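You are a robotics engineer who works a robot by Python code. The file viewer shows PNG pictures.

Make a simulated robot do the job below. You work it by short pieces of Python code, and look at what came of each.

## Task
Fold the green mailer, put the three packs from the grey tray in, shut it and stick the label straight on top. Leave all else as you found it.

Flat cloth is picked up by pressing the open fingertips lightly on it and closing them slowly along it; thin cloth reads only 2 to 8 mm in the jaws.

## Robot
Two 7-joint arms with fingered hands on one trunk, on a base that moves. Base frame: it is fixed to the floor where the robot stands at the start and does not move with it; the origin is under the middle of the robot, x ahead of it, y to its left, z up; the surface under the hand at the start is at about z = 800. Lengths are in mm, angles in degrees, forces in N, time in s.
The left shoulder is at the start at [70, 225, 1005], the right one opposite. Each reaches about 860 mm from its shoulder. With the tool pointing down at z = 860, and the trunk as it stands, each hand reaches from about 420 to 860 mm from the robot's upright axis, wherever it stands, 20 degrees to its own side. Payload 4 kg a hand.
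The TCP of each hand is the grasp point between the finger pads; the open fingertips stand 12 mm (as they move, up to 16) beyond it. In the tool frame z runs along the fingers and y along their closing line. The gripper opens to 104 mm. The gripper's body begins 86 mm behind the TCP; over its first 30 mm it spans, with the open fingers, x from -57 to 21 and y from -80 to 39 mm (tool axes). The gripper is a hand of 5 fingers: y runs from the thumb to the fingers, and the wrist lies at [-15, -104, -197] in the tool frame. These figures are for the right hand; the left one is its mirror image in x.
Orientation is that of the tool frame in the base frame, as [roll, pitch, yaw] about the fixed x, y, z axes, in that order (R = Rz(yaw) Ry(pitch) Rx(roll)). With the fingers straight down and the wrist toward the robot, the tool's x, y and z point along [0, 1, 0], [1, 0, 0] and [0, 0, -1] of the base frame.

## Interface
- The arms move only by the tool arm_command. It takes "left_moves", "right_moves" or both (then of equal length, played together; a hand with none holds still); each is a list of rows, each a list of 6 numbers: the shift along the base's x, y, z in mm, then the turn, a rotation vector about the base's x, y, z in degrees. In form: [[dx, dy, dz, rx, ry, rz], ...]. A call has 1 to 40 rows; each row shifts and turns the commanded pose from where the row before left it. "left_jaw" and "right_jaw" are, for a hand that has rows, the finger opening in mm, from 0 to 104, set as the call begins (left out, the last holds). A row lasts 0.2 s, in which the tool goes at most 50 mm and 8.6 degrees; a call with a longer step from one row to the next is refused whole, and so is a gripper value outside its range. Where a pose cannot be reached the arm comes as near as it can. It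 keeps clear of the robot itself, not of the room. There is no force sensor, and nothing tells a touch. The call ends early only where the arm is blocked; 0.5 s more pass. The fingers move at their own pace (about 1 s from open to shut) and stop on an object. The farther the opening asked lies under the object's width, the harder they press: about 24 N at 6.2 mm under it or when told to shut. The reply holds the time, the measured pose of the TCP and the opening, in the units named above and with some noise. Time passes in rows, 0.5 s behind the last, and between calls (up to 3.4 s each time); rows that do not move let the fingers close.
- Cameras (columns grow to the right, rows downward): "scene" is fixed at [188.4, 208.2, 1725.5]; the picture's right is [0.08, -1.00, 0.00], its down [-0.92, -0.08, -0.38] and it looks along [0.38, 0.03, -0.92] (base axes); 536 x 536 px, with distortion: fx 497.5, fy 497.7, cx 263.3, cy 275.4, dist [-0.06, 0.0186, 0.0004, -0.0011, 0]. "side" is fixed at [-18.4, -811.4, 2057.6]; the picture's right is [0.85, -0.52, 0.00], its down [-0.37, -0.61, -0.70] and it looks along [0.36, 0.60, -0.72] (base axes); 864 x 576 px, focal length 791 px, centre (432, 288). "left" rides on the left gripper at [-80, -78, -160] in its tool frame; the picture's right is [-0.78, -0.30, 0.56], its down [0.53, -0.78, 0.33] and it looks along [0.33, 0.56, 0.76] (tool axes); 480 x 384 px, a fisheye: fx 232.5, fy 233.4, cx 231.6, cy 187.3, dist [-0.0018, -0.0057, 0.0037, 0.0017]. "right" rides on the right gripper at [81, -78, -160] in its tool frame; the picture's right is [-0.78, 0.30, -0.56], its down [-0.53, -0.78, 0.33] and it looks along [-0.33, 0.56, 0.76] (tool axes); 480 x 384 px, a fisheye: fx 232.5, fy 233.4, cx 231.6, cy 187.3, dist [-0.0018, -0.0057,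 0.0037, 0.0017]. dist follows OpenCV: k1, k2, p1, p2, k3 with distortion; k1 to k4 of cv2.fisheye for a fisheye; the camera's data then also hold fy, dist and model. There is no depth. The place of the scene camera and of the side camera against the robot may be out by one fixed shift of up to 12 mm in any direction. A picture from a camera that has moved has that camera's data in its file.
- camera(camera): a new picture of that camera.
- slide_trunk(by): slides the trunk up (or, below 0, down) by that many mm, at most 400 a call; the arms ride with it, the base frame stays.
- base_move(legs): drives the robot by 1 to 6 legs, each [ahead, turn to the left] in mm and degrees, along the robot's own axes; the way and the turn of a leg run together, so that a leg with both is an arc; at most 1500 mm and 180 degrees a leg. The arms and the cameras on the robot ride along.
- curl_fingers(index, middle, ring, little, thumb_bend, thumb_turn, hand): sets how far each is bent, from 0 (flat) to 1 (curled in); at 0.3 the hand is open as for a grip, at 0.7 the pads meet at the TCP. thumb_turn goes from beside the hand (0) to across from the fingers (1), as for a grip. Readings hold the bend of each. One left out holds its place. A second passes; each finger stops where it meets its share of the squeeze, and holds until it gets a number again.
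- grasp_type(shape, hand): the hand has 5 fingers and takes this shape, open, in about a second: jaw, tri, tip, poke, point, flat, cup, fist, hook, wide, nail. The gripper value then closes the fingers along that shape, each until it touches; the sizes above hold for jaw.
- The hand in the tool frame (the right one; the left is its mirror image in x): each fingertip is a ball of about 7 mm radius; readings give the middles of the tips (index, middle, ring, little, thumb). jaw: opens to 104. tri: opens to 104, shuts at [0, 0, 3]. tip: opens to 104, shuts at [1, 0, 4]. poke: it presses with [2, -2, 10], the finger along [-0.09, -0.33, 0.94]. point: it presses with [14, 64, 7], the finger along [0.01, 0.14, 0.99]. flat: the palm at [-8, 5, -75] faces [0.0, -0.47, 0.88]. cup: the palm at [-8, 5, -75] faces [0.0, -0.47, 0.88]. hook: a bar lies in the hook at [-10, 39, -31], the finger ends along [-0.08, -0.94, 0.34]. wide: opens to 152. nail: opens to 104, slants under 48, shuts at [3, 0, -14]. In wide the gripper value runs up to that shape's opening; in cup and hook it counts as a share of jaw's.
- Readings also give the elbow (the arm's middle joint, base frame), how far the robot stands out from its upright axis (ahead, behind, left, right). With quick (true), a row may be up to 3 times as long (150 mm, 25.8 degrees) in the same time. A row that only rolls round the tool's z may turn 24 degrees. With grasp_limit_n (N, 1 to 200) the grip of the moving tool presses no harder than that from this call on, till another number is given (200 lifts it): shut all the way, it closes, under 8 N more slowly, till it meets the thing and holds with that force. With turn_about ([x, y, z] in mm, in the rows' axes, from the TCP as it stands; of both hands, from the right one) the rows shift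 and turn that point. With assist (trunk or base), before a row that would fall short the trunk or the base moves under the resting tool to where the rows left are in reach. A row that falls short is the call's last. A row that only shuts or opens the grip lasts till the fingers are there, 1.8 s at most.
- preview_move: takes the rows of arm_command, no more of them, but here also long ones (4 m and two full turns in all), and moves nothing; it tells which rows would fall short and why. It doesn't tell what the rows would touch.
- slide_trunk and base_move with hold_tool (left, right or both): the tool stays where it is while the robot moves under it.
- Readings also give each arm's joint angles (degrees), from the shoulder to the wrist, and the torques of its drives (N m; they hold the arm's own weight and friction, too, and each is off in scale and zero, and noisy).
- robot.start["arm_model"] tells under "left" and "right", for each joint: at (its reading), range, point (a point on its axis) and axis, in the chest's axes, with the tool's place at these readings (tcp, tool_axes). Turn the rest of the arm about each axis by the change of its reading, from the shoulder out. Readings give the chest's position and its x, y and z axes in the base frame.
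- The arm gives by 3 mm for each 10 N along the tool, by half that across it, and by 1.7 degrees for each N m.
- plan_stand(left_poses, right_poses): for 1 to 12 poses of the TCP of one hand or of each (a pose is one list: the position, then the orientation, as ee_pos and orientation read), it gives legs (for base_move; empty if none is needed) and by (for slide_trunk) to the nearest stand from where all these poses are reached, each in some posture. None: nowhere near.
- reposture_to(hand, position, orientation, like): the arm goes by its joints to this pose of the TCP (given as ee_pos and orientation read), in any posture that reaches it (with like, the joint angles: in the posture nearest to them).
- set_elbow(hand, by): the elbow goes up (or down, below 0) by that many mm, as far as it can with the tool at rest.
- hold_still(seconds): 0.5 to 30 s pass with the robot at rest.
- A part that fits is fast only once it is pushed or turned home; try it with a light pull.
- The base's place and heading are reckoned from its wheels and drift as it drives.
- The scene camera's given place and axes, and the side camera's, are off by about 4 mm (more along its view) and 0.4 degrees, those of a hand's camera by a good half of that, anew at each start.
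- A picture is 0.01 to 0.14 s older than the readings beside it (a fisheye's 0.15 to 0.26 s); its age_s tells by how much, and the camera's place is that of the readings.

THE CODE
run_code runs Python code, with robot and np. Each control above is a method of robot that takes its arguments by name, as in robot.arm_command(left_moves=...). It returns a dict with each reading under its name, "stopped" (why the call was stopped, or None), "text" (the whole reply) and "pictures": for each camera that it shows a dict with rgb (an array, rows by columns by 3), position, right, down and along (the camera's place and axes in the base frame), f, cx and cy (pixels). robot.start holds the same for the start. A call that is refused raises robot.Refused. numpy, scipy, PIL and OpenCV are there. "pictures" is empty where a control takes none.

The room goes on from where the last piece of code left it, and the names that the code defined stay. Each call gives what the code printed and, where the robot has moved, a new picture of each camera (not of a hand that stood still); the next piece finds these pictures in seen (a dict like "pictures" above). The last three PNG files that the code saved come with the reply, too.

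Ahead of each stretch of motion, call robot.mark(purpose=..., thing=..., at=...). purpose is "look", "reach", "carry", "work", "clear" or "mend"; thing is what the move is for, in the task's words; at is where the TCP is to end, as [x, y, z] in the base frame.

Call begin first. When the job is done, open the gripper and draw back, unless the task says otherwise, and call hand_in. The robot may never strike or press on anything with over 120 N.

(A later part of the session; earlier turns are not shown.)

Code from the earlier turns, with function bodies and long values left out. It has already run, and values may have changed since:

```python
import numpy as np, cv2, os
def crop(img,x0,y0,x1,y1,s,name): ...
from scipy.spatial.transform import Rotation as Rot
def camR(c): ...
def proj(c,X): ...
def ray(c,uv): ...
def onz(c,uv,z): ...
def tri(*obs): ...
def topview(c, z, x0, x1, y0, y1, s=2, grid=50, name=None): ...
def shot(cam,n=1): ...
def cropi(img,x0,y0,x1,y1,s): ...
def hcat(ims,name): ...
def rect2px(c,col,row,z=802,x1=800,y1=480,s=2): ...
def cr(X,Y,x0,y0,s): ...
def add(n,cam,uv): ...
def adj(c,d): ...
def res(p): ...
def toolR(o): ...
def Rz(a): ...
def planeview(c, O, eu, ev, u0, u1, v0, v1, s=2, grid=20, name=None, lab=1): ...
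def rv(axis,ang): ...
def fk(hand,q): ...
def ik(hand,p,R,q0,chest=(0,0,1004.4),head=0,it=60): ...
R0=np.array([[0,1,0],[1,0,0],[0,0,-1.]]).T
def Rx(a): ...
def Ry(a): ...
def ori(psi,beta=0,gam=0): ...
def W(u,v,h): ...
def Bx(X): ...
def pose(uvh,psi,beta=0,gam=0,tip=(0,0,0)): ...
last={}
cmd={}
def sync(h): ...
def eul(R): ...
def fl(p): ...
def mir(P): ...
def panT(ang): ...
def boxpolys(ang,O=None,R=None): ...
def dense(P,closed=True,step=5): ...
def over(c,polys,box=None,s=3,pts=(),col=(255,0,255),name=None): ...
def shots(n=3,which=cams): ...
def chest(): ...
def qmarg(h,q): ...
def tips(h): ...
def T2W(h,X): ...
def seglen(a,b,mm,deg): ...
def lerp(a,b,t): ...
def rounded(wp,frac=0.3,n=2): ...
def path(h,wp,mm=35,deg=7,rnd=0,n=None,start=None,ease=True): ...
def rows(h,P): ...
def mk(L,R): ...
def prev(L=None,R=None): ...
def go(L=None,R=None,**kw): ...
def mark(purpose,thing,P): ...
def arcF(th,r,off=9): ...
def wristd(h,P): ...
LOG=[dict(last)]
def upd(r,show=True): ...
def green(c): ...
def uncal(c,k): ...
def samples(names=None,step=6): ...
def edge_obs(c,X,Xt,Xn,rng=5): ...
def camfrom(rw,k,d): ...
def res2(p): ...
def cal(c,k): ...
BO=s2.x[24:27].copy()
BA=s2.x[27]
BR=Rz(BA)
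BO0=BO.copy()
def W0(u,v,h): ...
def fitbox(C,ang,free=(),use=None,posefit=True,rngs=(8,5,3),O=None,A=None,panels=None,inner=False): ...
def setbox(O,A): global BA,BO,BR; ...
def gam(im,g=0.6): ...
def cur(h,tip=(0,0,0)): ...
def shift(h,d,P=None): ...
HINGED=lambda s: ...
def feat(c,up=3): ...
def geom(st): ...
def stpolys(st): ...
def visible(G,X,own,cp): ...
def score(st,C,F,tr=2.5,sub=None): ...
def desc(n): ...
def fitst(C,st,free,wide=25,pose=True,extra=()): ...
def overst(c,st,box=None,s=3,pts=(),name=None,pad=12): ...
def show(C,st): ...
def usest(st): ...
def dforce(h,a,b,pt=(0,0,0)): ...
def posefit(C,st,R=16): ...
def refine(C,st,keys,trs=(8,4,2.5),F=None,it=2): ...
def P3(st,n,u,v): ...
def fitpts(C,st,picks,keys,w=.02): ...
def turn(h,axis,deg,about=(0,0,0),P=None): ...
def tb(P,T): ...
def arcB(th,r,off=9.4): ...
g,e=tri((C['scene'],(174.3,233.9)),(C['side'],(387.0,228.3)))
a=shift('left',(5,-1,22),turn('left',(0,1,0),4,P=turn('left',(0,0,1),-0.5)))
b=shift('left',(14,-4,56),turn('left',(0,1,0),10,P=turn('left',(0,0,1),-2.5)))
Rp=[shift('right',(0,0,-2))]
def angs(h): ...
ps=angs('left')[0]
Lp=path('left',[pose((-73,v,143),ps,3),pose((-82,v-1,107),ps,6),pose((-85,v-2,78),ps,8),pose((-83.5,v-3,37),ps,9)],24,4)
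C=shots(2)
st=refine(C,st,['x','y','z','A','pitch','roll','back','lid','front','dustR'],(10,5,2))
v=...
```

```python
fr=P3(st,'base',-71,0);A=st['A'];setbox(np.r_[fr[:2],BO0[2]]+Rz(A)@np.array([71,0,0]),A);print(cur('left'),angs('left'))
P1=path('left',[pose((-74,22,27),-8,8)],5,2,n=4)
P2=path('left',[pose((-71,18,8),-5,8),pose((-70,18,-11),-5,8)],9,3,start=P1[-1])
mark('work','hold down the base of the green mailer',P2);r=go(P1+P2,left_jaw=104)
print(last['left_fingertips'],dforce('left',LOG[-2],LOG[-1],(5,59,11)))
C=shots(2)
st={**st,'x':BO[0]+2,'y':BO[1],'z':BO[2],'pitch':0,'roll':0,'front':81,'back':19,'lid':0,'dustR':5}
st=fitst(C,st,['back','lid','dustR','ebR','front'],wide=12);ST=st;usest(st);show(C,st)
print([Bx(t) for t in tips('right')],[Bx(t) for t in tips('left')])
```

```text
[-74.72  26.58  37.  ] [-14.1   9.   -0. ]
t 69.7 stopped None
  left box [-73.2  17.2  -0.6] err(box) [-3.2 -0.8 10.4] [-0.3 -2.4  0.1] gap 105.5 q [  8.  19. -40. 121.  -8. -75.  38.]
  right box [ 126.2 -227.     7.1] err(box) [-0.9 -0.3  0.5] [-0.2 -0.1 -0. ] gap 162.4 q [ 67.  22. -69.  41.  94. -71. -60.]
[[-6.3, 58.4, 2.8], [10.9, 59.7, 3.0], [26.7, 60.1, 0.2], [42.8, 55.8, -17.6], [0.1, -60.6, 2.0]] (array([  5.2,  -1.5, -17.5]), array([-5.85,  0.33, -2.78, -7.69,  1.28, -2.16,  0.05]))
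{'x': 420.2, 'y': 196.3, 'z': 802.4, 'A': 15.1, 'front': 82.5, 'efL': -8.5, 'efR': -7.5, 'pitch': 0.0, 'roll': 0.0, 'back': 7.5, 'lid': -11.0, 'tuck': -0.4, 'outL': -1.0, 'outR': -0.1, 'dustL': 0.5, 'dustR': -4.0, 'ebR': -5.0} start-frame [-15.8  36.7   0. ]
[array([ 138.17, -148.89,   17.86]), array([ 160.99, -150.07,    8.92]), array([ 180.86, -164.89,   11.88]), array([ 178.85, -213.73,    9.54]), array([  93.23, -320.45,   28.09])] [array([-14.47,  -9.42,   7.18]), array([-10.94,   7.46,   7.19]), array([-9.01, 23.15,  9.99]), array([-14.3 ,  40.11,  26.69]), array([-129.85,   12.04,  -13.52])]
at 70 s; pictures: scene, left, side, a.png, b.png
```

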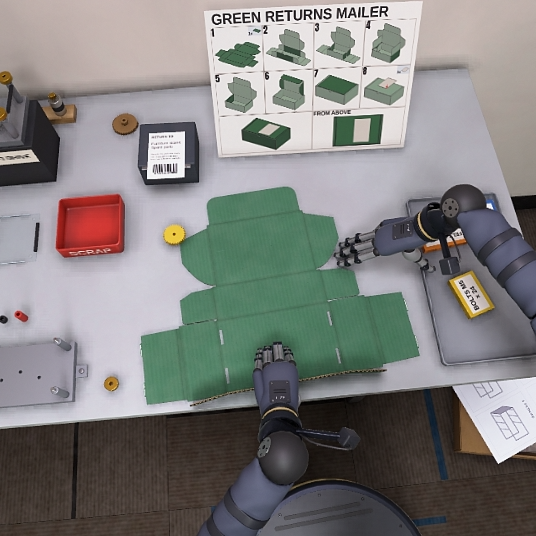

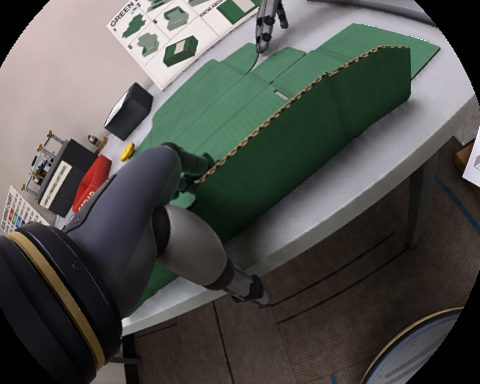

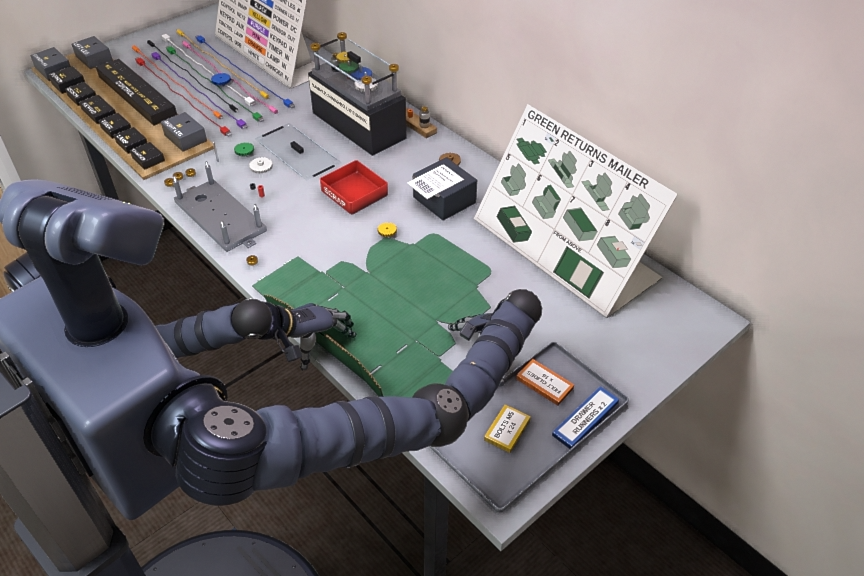

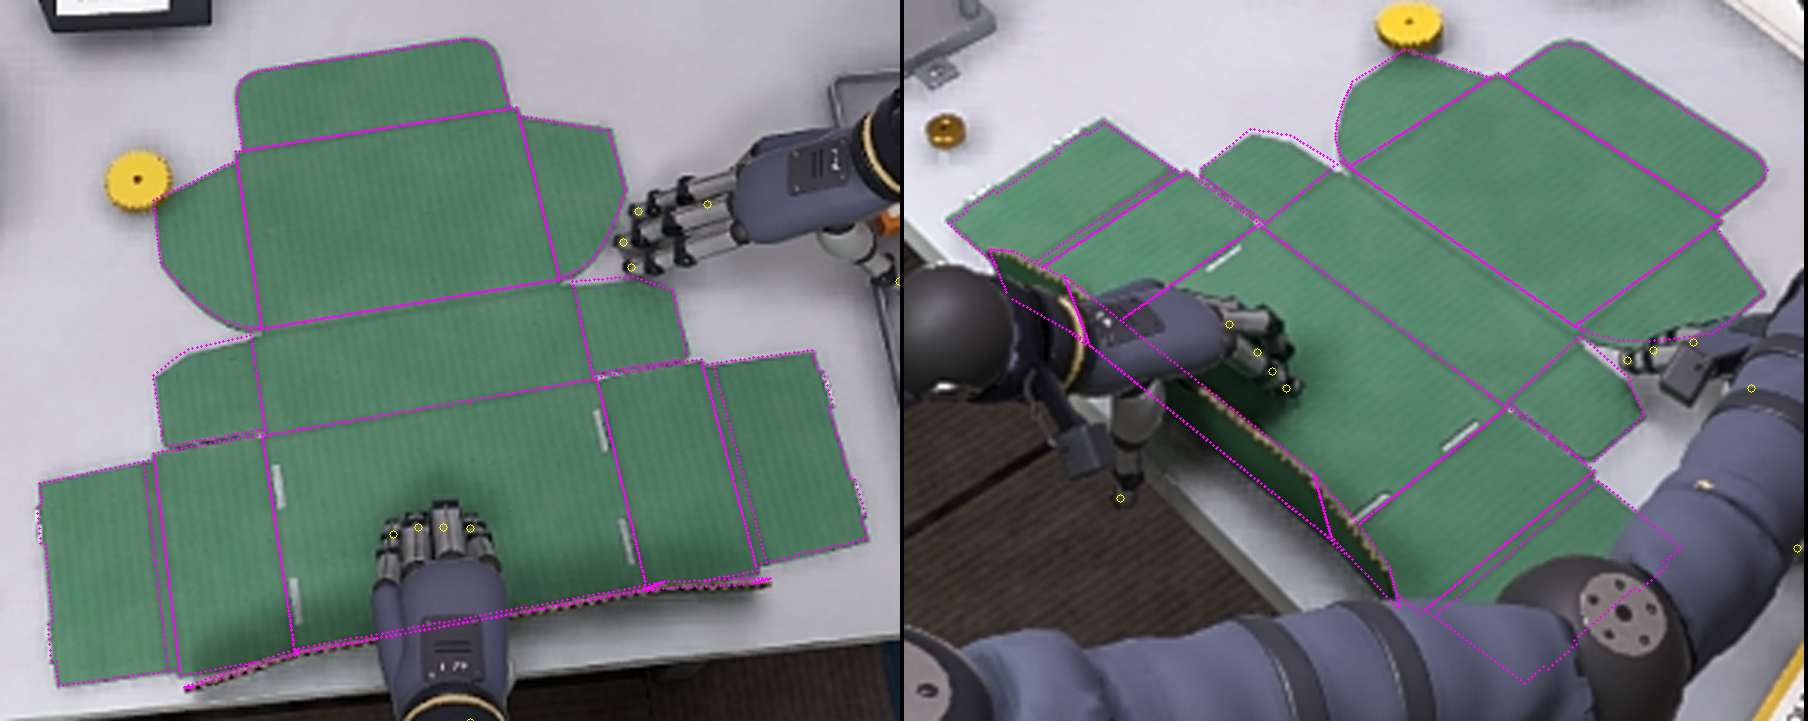

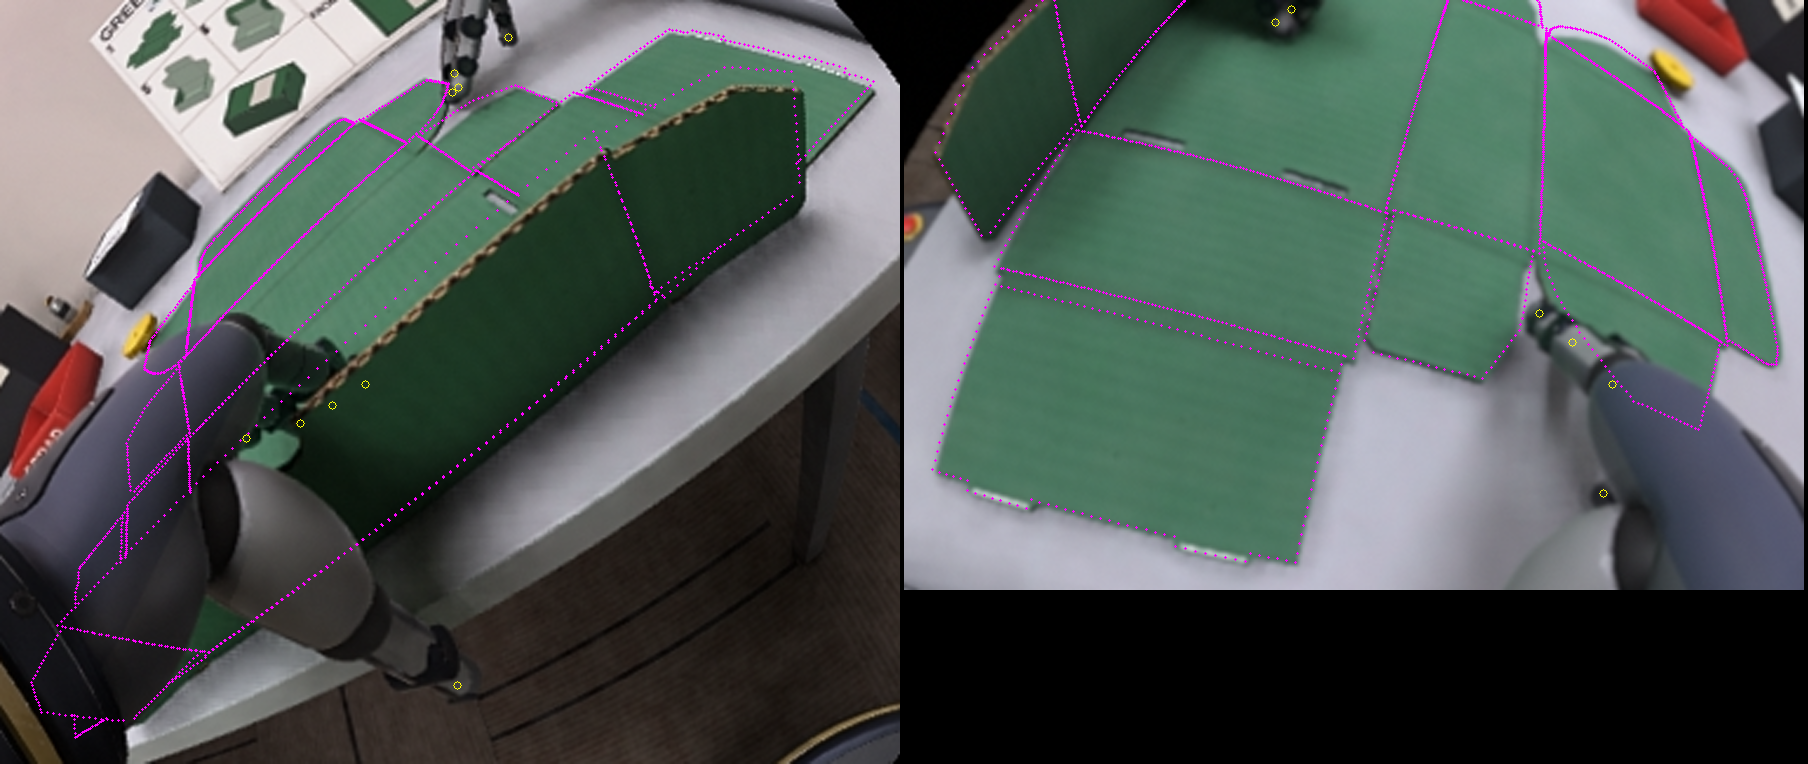

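```python
ST=fitst(C,{**ST,'back':0,'lid':0,'dustR':0,'ebR':0,'tuck':0,'outL':0,'outR':0,'dustL':0},['front'],wide=8);usest(ST)
tipM=(-10.3,105.3,-19.8)
Lp=path('left',[shift('left',(0,0,22)),pose((-76,20,30),-11,11),pose((-78,20,40),-12,13)],14,4,.3)
Rp=path('right',[shift('right',(0,-8,25)),shift('right',(-20,0,45))],16,rnd=.3)
mark('mend','green mailer, regrip its front wall',Lp);r=go(Lp,Rp)
r=go([cmd['left']],left_jaw=0);print(last['left_fingertips'])
C=shots(2,['scene','side']);s1=fitst(C,ST,['front'],wide=8);usest(s1);rel=(cur('left'),angs('left'));print(rel)
setbox([370.2,176.1,BO0[2]],10.6)
Lp=path('left',[pose(rel[0],*rel[1])],14,1.5)
Rp=path('right',[pose((122,-70,35),86,-9,3,tipM)],22,4)
r=prev(Lp,Rp)
if 'short' not in r['text']:
    mark('carry','green mailer, to the table edge',Lp);r=go(Lp,Rp)
    C=shots(2);ST=fitst(C,{**s1,'x':BO[0],'y':BO[1],'A':BA},['front'],wide=8);usest(ST);show(C,ST);print(cur('left'),angs('left'))
```

```text
{'x': 418.9, 'y': 195.9, 'z': 802.4, 'A': 15.1, 'front': 83.5, 'efL': -8.5, 'efR': -7.5, 'pitch': 0.0, 'roll': 0.0, 'back': 0.0, 'lid': 0.0, 'tuck': 0.0, 'outL': 0.0, 'outR': 0.0, 'dustL': 0.0, 'dustR': 0.0, 'ebR': 0.0} start-frame [-17.1  36.7   0. ]
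t 71.4 stopped None
  left box [-80.5  19.1  41.8] err(box) [-2.5 -0.9  1.8] [ 0.1  0.1 -0.1] gap 104.4 q [  8.  24. -38. 130.  -2. -77.  35.]
  right box [ 100.4 -248.5   50.3] err(box) [ 0.5 -0.5 -1.3] [-0.2  0.2 -0. ] gap 162.4 q [ 70.  29. -71.  56.  95. -72. -50.]
t 75.5 stopped None
  left box [-80.3  19.2  41.4] err(box) [-2.3 -0.8  1.4] [ 0.   0.1 -0.2] gap 0.1 q [  8.  24. -38. 130.  -2. -77.  35.]
  right box [ 100.6 -248.1   50.3] err(box) [ 0.7 -0.1 -1.3] [-0.2  0.1 -0.1] gap 162.4 q [ 70.  29. -71.  56.  95. -72. -50.]
[[-1.5, 5.6, 3.6], [11.0, 2.9, 3.3], [27.7, -0.2, 0.8], [43.5, 2.6, -11.4], [0.4, -8.4, 1.9]]
{'x': 418.9, 'y': 195.8, 'z': 802.4, 'A': 14.9, 'front': 78.5, 'efL': -8.5, 'efR': -7.5, 'pitch': 0.0, 'roll': 0.0, 'back': 0.0, 'lid': 0.0, 'tuck': 0.0, 'outL': 0.0, 'outR': 0.0, 'dustL': 0.0, 'dustR': 0.0, 'ebR': 0.0} start-frame [-17.1  36.6   0. ]
(array([-78.09,  19.9 ,  40.  ]), array([-11.8,  13. ,   0. ]))
PREVIEW: every row is in reach
left fingertips at the last pose, as now bent (base frame): [[293.0, 179.0, 839.0], [292.0, 192.0, 840.0], [289.0, 209.0, 841.0], [288.0, 224.0, 854.0], [279.0, 181.0, 838.0]]
right fingertips at the last pose, as now bent (base frame): [[482.0, 121.0, 846.0], [504.0, 130.0, 836.0], [527.0, 126.0, 841.0], [546.0, 79.0, 839.0], [512.0, -54.0, 855.0]]
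t 77.0 stopped None
  left box [-79.8  18.6  40.8] err(box) [-1.7 -1.3  0.8] [-0.2 -0.3 -0.2] gap 0.1 q [  1.  29. -39. 137.  -4. -75.  35.]
  right box [ 104.4 -176.5   32.1] err(box) [ 1.2 -0.6 -0.4] [ 0.1  0.  -0. ] gap 162.4 q [ 65.  32. -73.  75.  90. -69. -44.]
{'x': 369.4, 'y': 175.9, 'z': 802.4, 'A': 12.7, 'front': 80.0, 'efL': -8.5, 'efR': -7.5, 'pitch': 0.0, 'roll': 0.0, 'back': 0.0, 'lid': 0.0, 'tuck': 0.0, 'outL': 0.0, 'outR': 0.0, 'dustL': 0.0, 'dustR': 0.0, 'ebR': 0.0} start-frame [-70.2  30.4   0. ]
[-76.45  22.78  40.  ] [-13.9  13.    0. ]
at 77 s; pictures: scene, right, left, side, a.png, b.png
```

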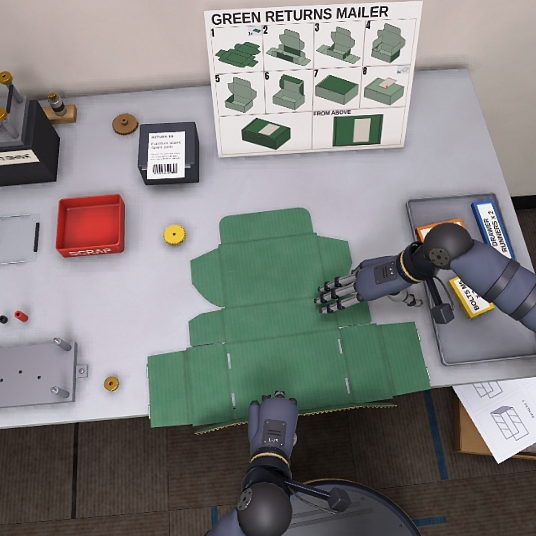

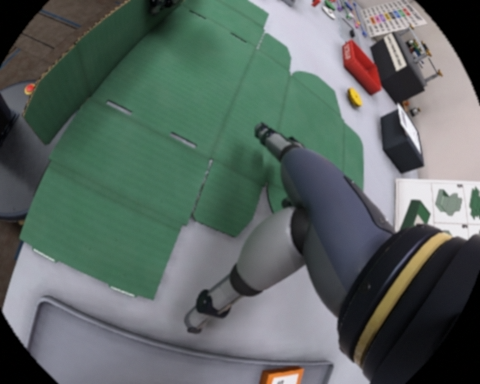

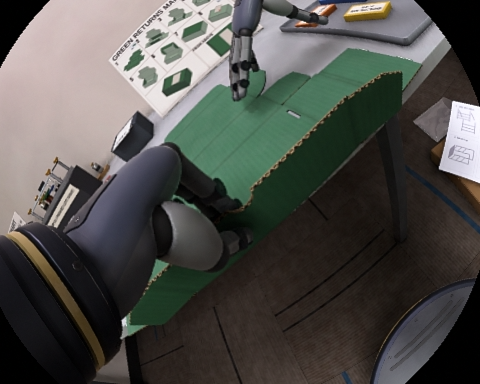

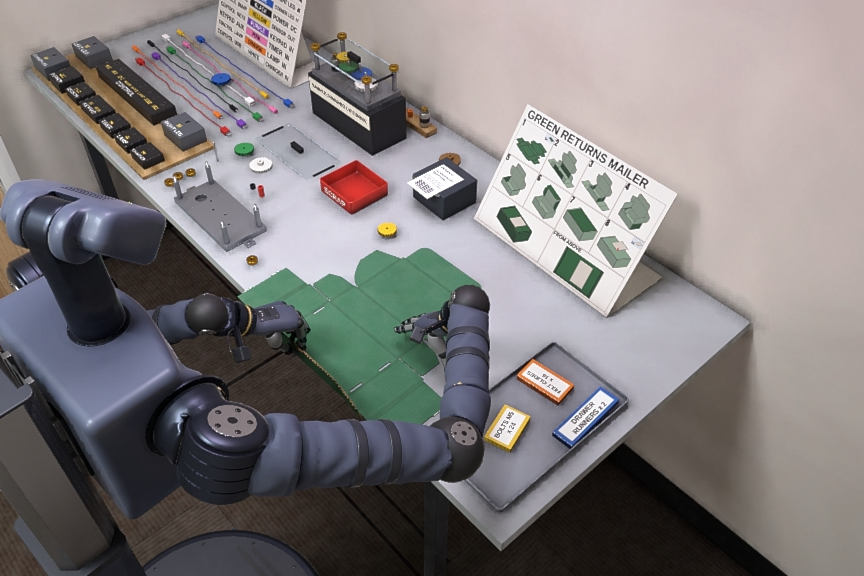

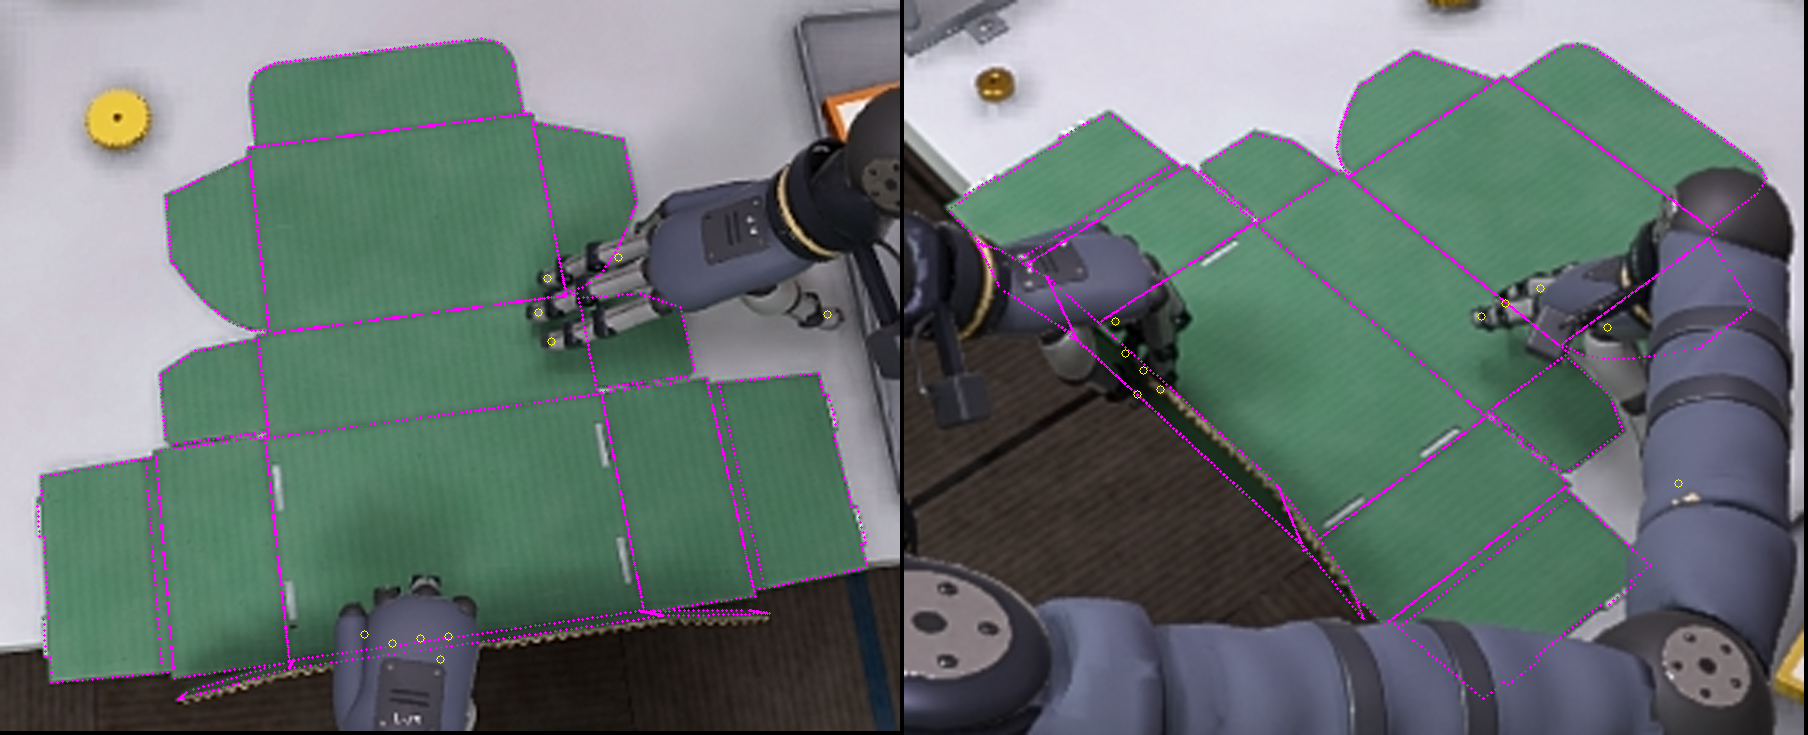

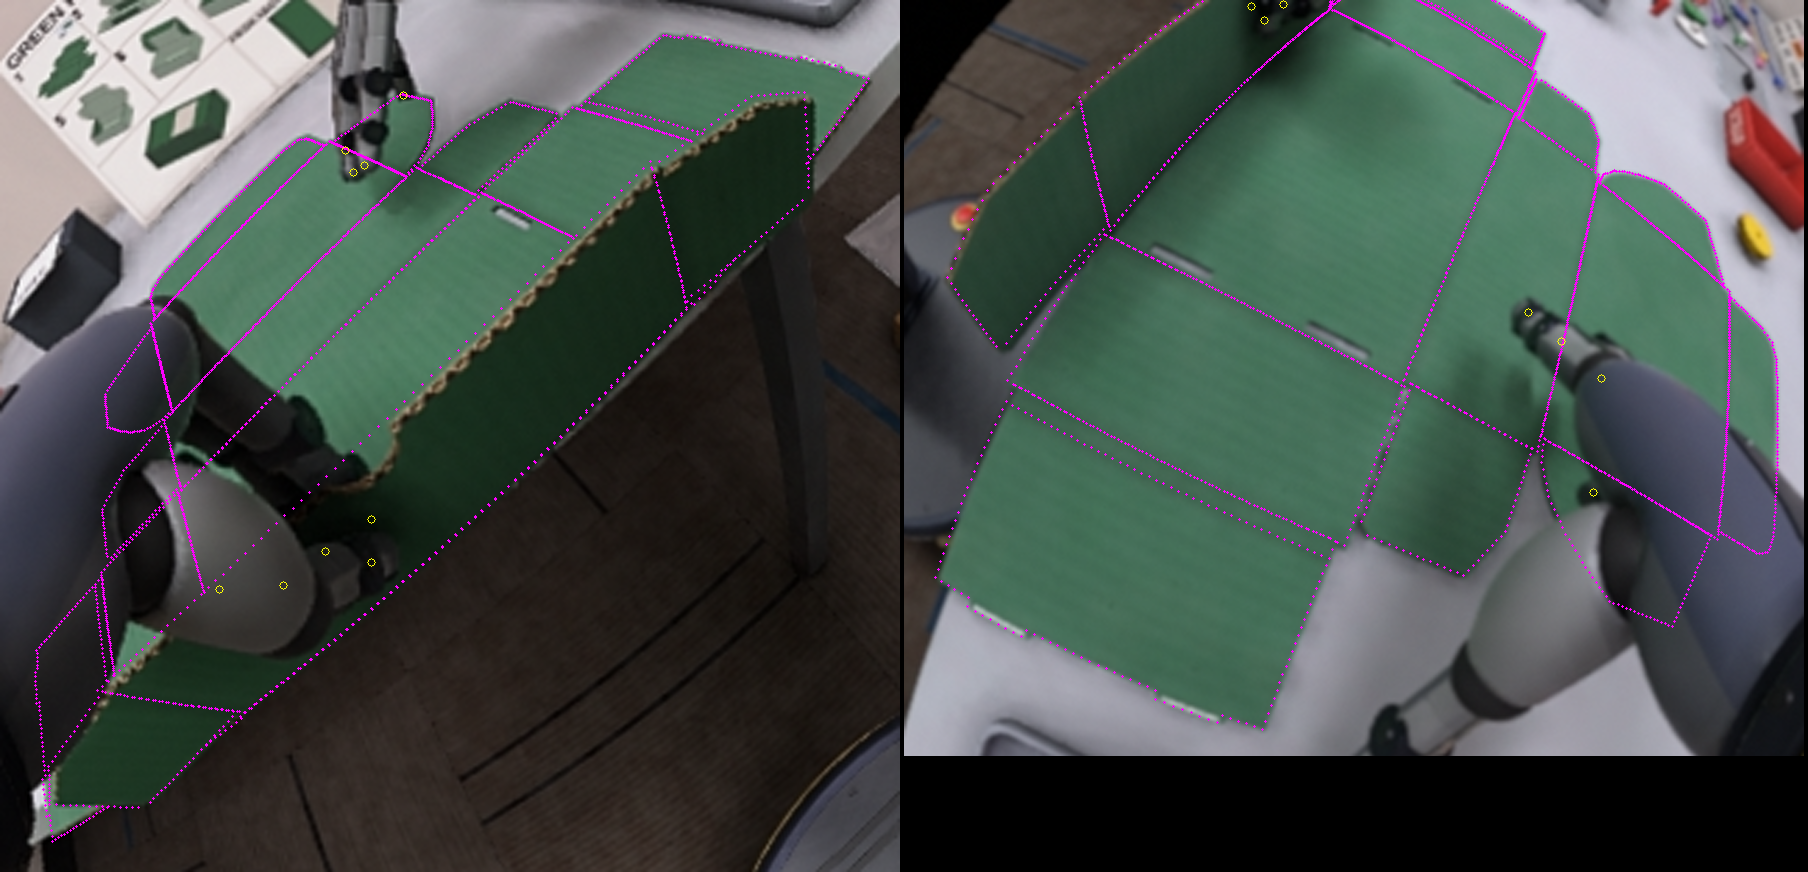

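```python
L0=cmd['left'];c0=cur('left');print(c0,cur('right',tipM))
def swing(b,lag):
    d=np.array([c0[0]-71,0,c0[2]]);q=Ry(b)@d
    return (W(71+q[0],c0[1],q[2]),rv(BR[:,1],b-lag)@L0[1])
wp=[swing(b,l) for b,l in [(10,2),(20,6),(30,10),(40,14),(50,17),(60,20)]]
print([np.round(Bx(w[0])) for w in wp],wristd('left',wp))
Rp=path('right',[pose((122,-68,12),86,-9,3,tipM)],12);Rp+=path('right',[pose((122,-68,-5),86,-9,3,tipM)],6,start=Rp[-1])
Lp=[L0]*len(Rp)+path('left',wp,20,6)
r=prev(Lp,Rp)
```

```text
[-76.45  22.78  40.  ] [120.22 -74.39  35.  ]
[array([-67.,  23.,  65.]), array([-54.,  23.,  88.]), array([-37.,  23., 108.]), array([-16.,  23., 125.]), array([  7.,  23., 139.]), array([ 32.,  23., 148.])] [277. 293. 321. 358. 405. 455.]
PREVIEW: every row is in reach
left fingertips at the last pose, as now bent (base frame): [[396.0, 198.0, 944.0], [394.0, 214.0, 945.0], [391.0, 232.0, 947.0], [399.0, 249.0, 953.0], [386.0, 203.0, 952.0]]
right fingertips at the last pose, as now bent (base frame): [[483.0, 127.0, 806.0], [504.0, 137.0, 796.0], [527.0, 133.0, 801.0], [548.0, 87.0, 799.0], [519.0, -47.0, 815.0]]
at 77 s; pictures: scene, side
```

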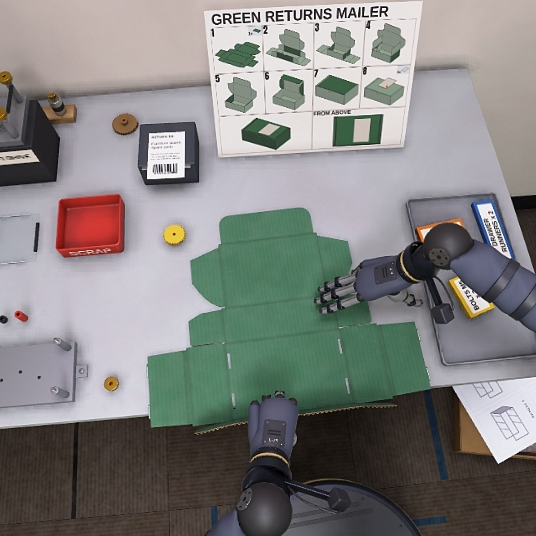

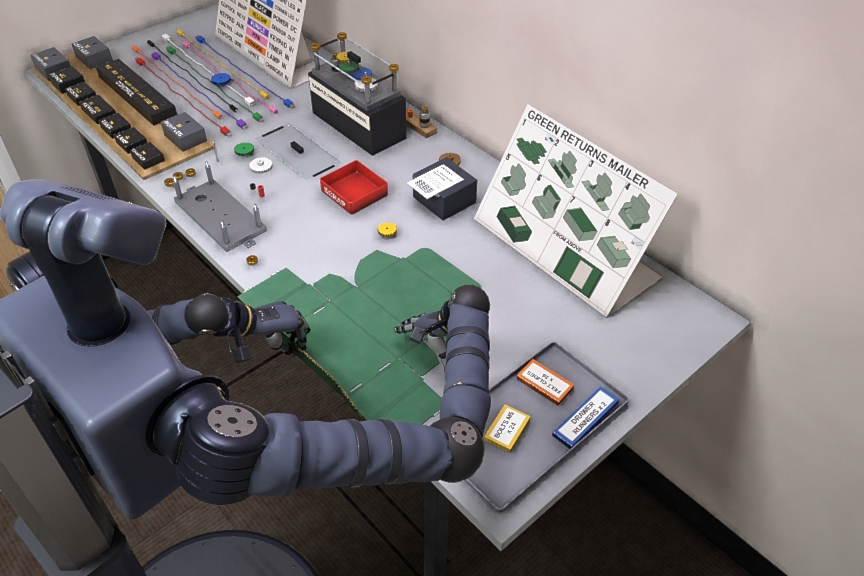

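```python
wp=[swing(b,l) for b,l in [(10,1),(20,4),(30,7),(40,10),(50,13),(60,16),(68,18)]]
Lp=[L0]*len(Rp)+path('left',wp,20,6)
r=prev(Lp,Rp)
if 'short' not in r['text']:
    mark('work','crease the back fold of the green mailer',Lp);r=go(Lp,Rp)
    print(last['left_fingertips'],last['right_fingertips'],dforce('right',LOG[-2],LOG[-1],tipM))
    C=shots(2)
    b=66;c=W(71,0,0)+BR@(Ry(b)@np.array([-71,0,0]))
    st={**ST,'x':c[0],'y':c[1],'z':c[2],'pitch':-b,'back':b,'front':78}
    show(C,st)
```

```text
PREVIEW: every row is in reach
left fingertips at the last pose, as now bent (base frame): [[415.0, 202.0, 948.0], [414.0, 218.0, 949.0], [411.0, 236.0, 951.0], [420.0, 253.0, 954.0], [406.0, 207.0, 957.0]]
right fingertips at the last pose, as now bent (base frame): [[483.0, 127.0, 806.0], [504.0, 137.0, 796.0], [527.0, 133.0, 801.0], [548.0, 87.0, 799.0], [519.0, -47.0, 815.0]]
t 81.3 stopped None
  left box [ 47.6  25.  154.3] err(box) [-5.3  2.2  2.6] [ 0.2  0.2 -0.2] gap 0.1 q [  60.   17.  -42.   82.   61. -112.   35.]
  right box [ 106.  -172.3   -2. ] err(box) [2.7 1.7 5.5] [ 1.4 -1.3 -0.2] gap 162.4 q [ 62.  29. -72.  70.  90. -66. -51.]
[[-6.3, 3.9, 4.4], [10.8, 2.0, 2.1], [28.3, -1.0, 0.7], [43.5, 2.6, -11.4], [-1.0, -9.1, 2.3]] [[12.4, 98.2, -25.8], [-12.5, 108.8, -22.5], [-32.1, 98.2, -24.2], [-44.8, 46.4, -13.8], [2.0, -78.3, -8.5]] (array([-2.5,  1.4, -9.6]), array([-5.82, -0.62, -5.05, -1.38, -0.48, -1.48,  0.1 ]))
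at 81 s; pictures: scene, right, left, side, a.png, b.png
```

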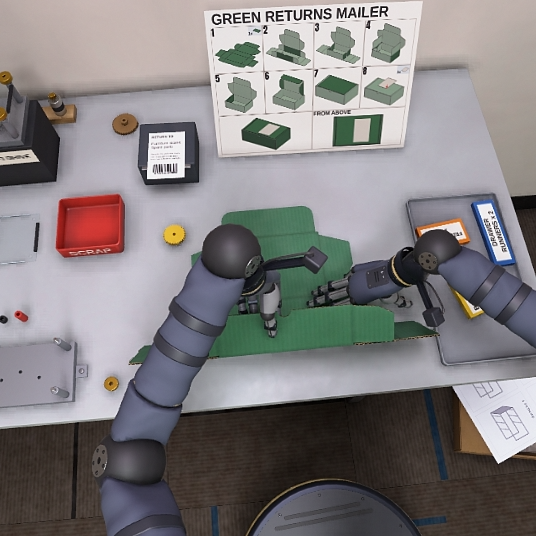

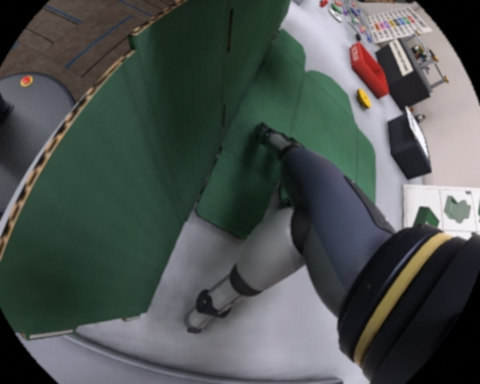

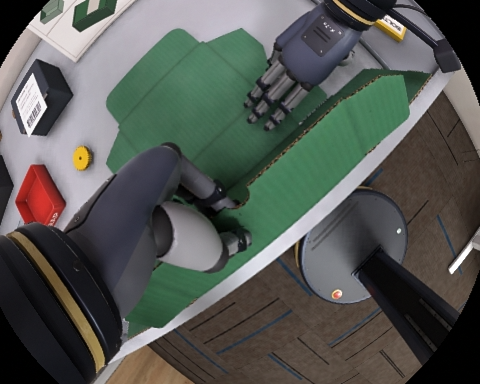

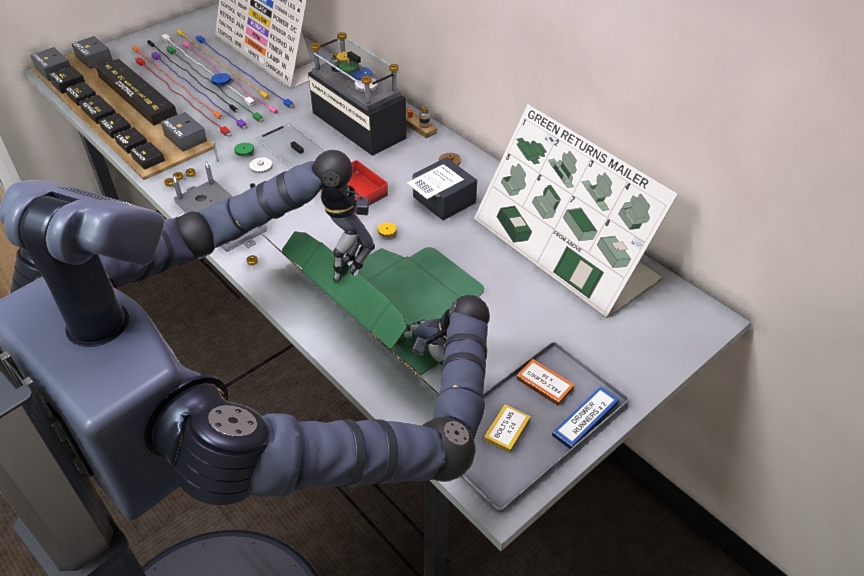

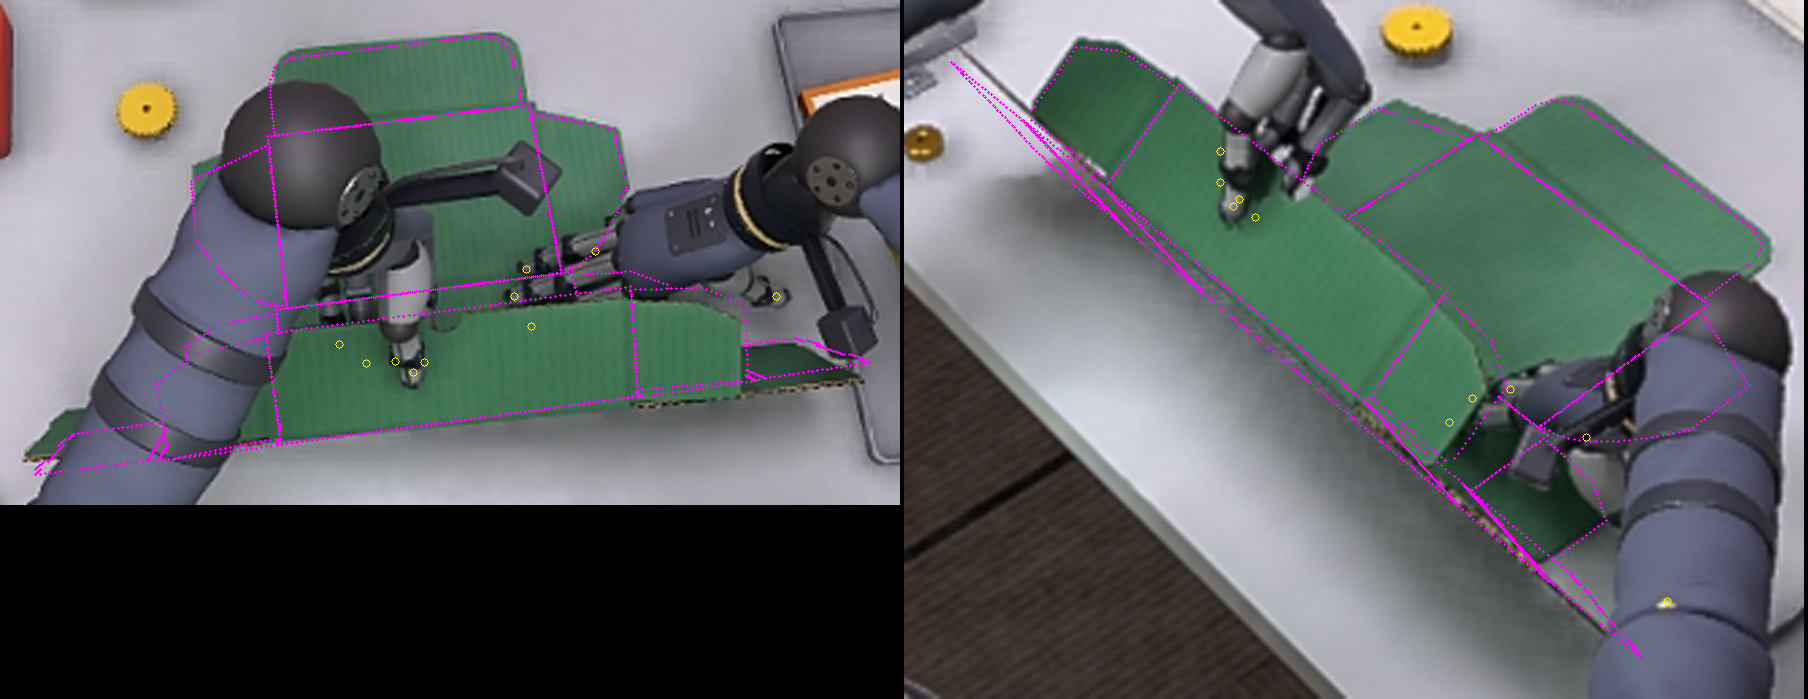

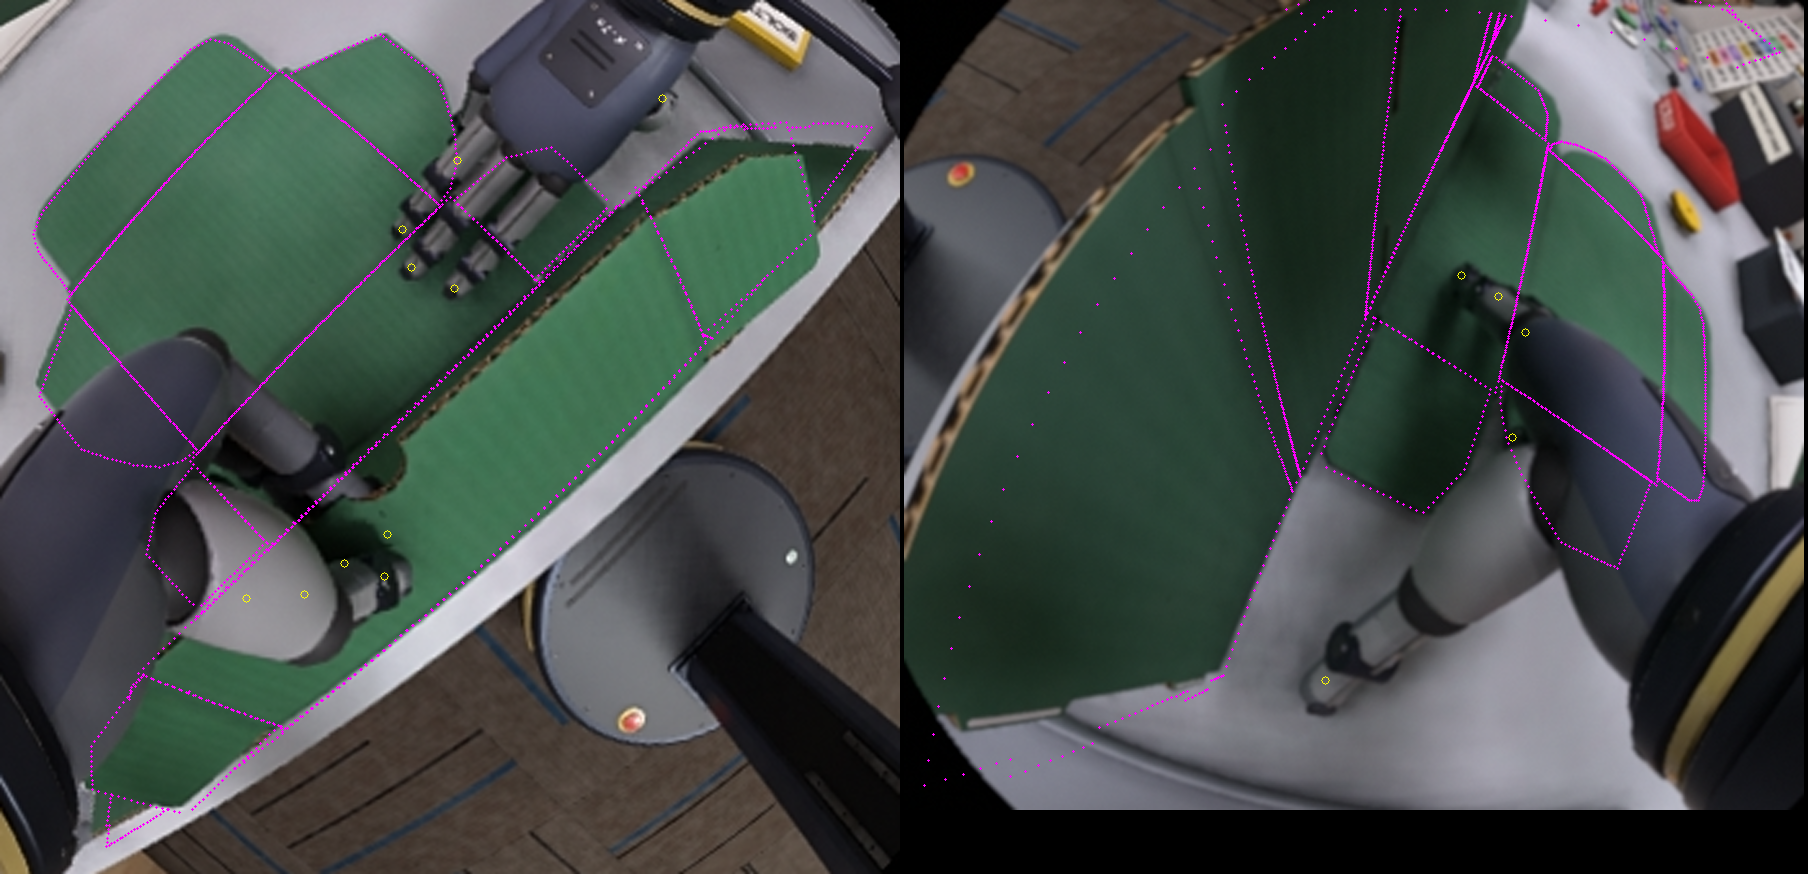

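```python
upd(robot.hold_still(seconds=2),False)
La=path('left',[swing(b,l) for b,l in [(60,16),(50,13),(38,9)]],20,6,ease=False)
Rb=path('right',[pose((122,-72,22),86,-9,3,tipM),pose((135,-150,36),82,-10,4,tipM),pose((150,-196,30),79,-11,4,tipM)],32,5,.3)
Lb=path('left',[swing(30,7)],start=La[-1],n=len(Rb),ease=False)
endL=shift('left',(-1,0,-0.5),turn('left',(0,0,1),-1.5,P=L0))
Lc=path('left',[swing(20,4),swing(10,1),endL],20,6,start=Lb[-1])
Lp=La+Lb+Lc;Rp=[cmd['right']]*len(La)+Rb
r=prev(Lp,Rp)
if 'short' not in r['text']:
    mark('work','lay the base of the green mailer down again',Lp);r=go(Lp,Rp)
    C=shots(2);st={**ST,'back':26,'A':11}
    st=fitst(C,posefit(C,st,8),['back','lid','front'],wide=16,extra=['pitch','z']);show(C,st)
```

```text
PREVIEW: every row is in reach
left fingertips at the last pose, as now bent (base frame): [[291.0, 174.0, 839.0], [290.0, 190.0, 840.0], [287.0, 208.0, 842.0], [288.0, 223.0, 854.0], [279.0, 180.0, 838.0]]
right fingertips at the last pose, as now bent (base frame): [[537.0, 11.0, 841.0], [561.0, 22.0, 835.0], [582.0, 11.0, 836.0], [594.0, -37.0, 836.0], [551.0, -166.0, 857.0]]
t 87.1 stopped None
  left box [-80.1  22.8  39.9] err(box) [-2.7  0.   0.4] [-0.1 -0.4 -0.1] gap 0.1 q [ 24.  44. -64. 137.  -2. -75.  59.]
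  right box [ 117.9 -298.6   31.9] err(box) [-0.3  0.2  0.5] [0.  0.1 0.1] gap 162.3 q [ 64.  41. -69.  69.  94. -73. -54.]
{'x': 367.9, 'y': 171.5, 'z': 799.3, 'A': 7.3, 'front': 79.0, 'efL': -8.5, 'efR': -7.5, 'pitch': -1.4, 'roll': 0.0, 'back': 25.0, 'lid': 0.0, 'tuck': 0.0, 'outL': 0.0, 'outR': 0.0, 'dustL': 0.0, 'dustR': 0.0, 'ebR': 0.0} start-frame [-72.8  26.5  -3.1]
at 87 s; pictures: scene, right, left, side, a.png, b.png
```

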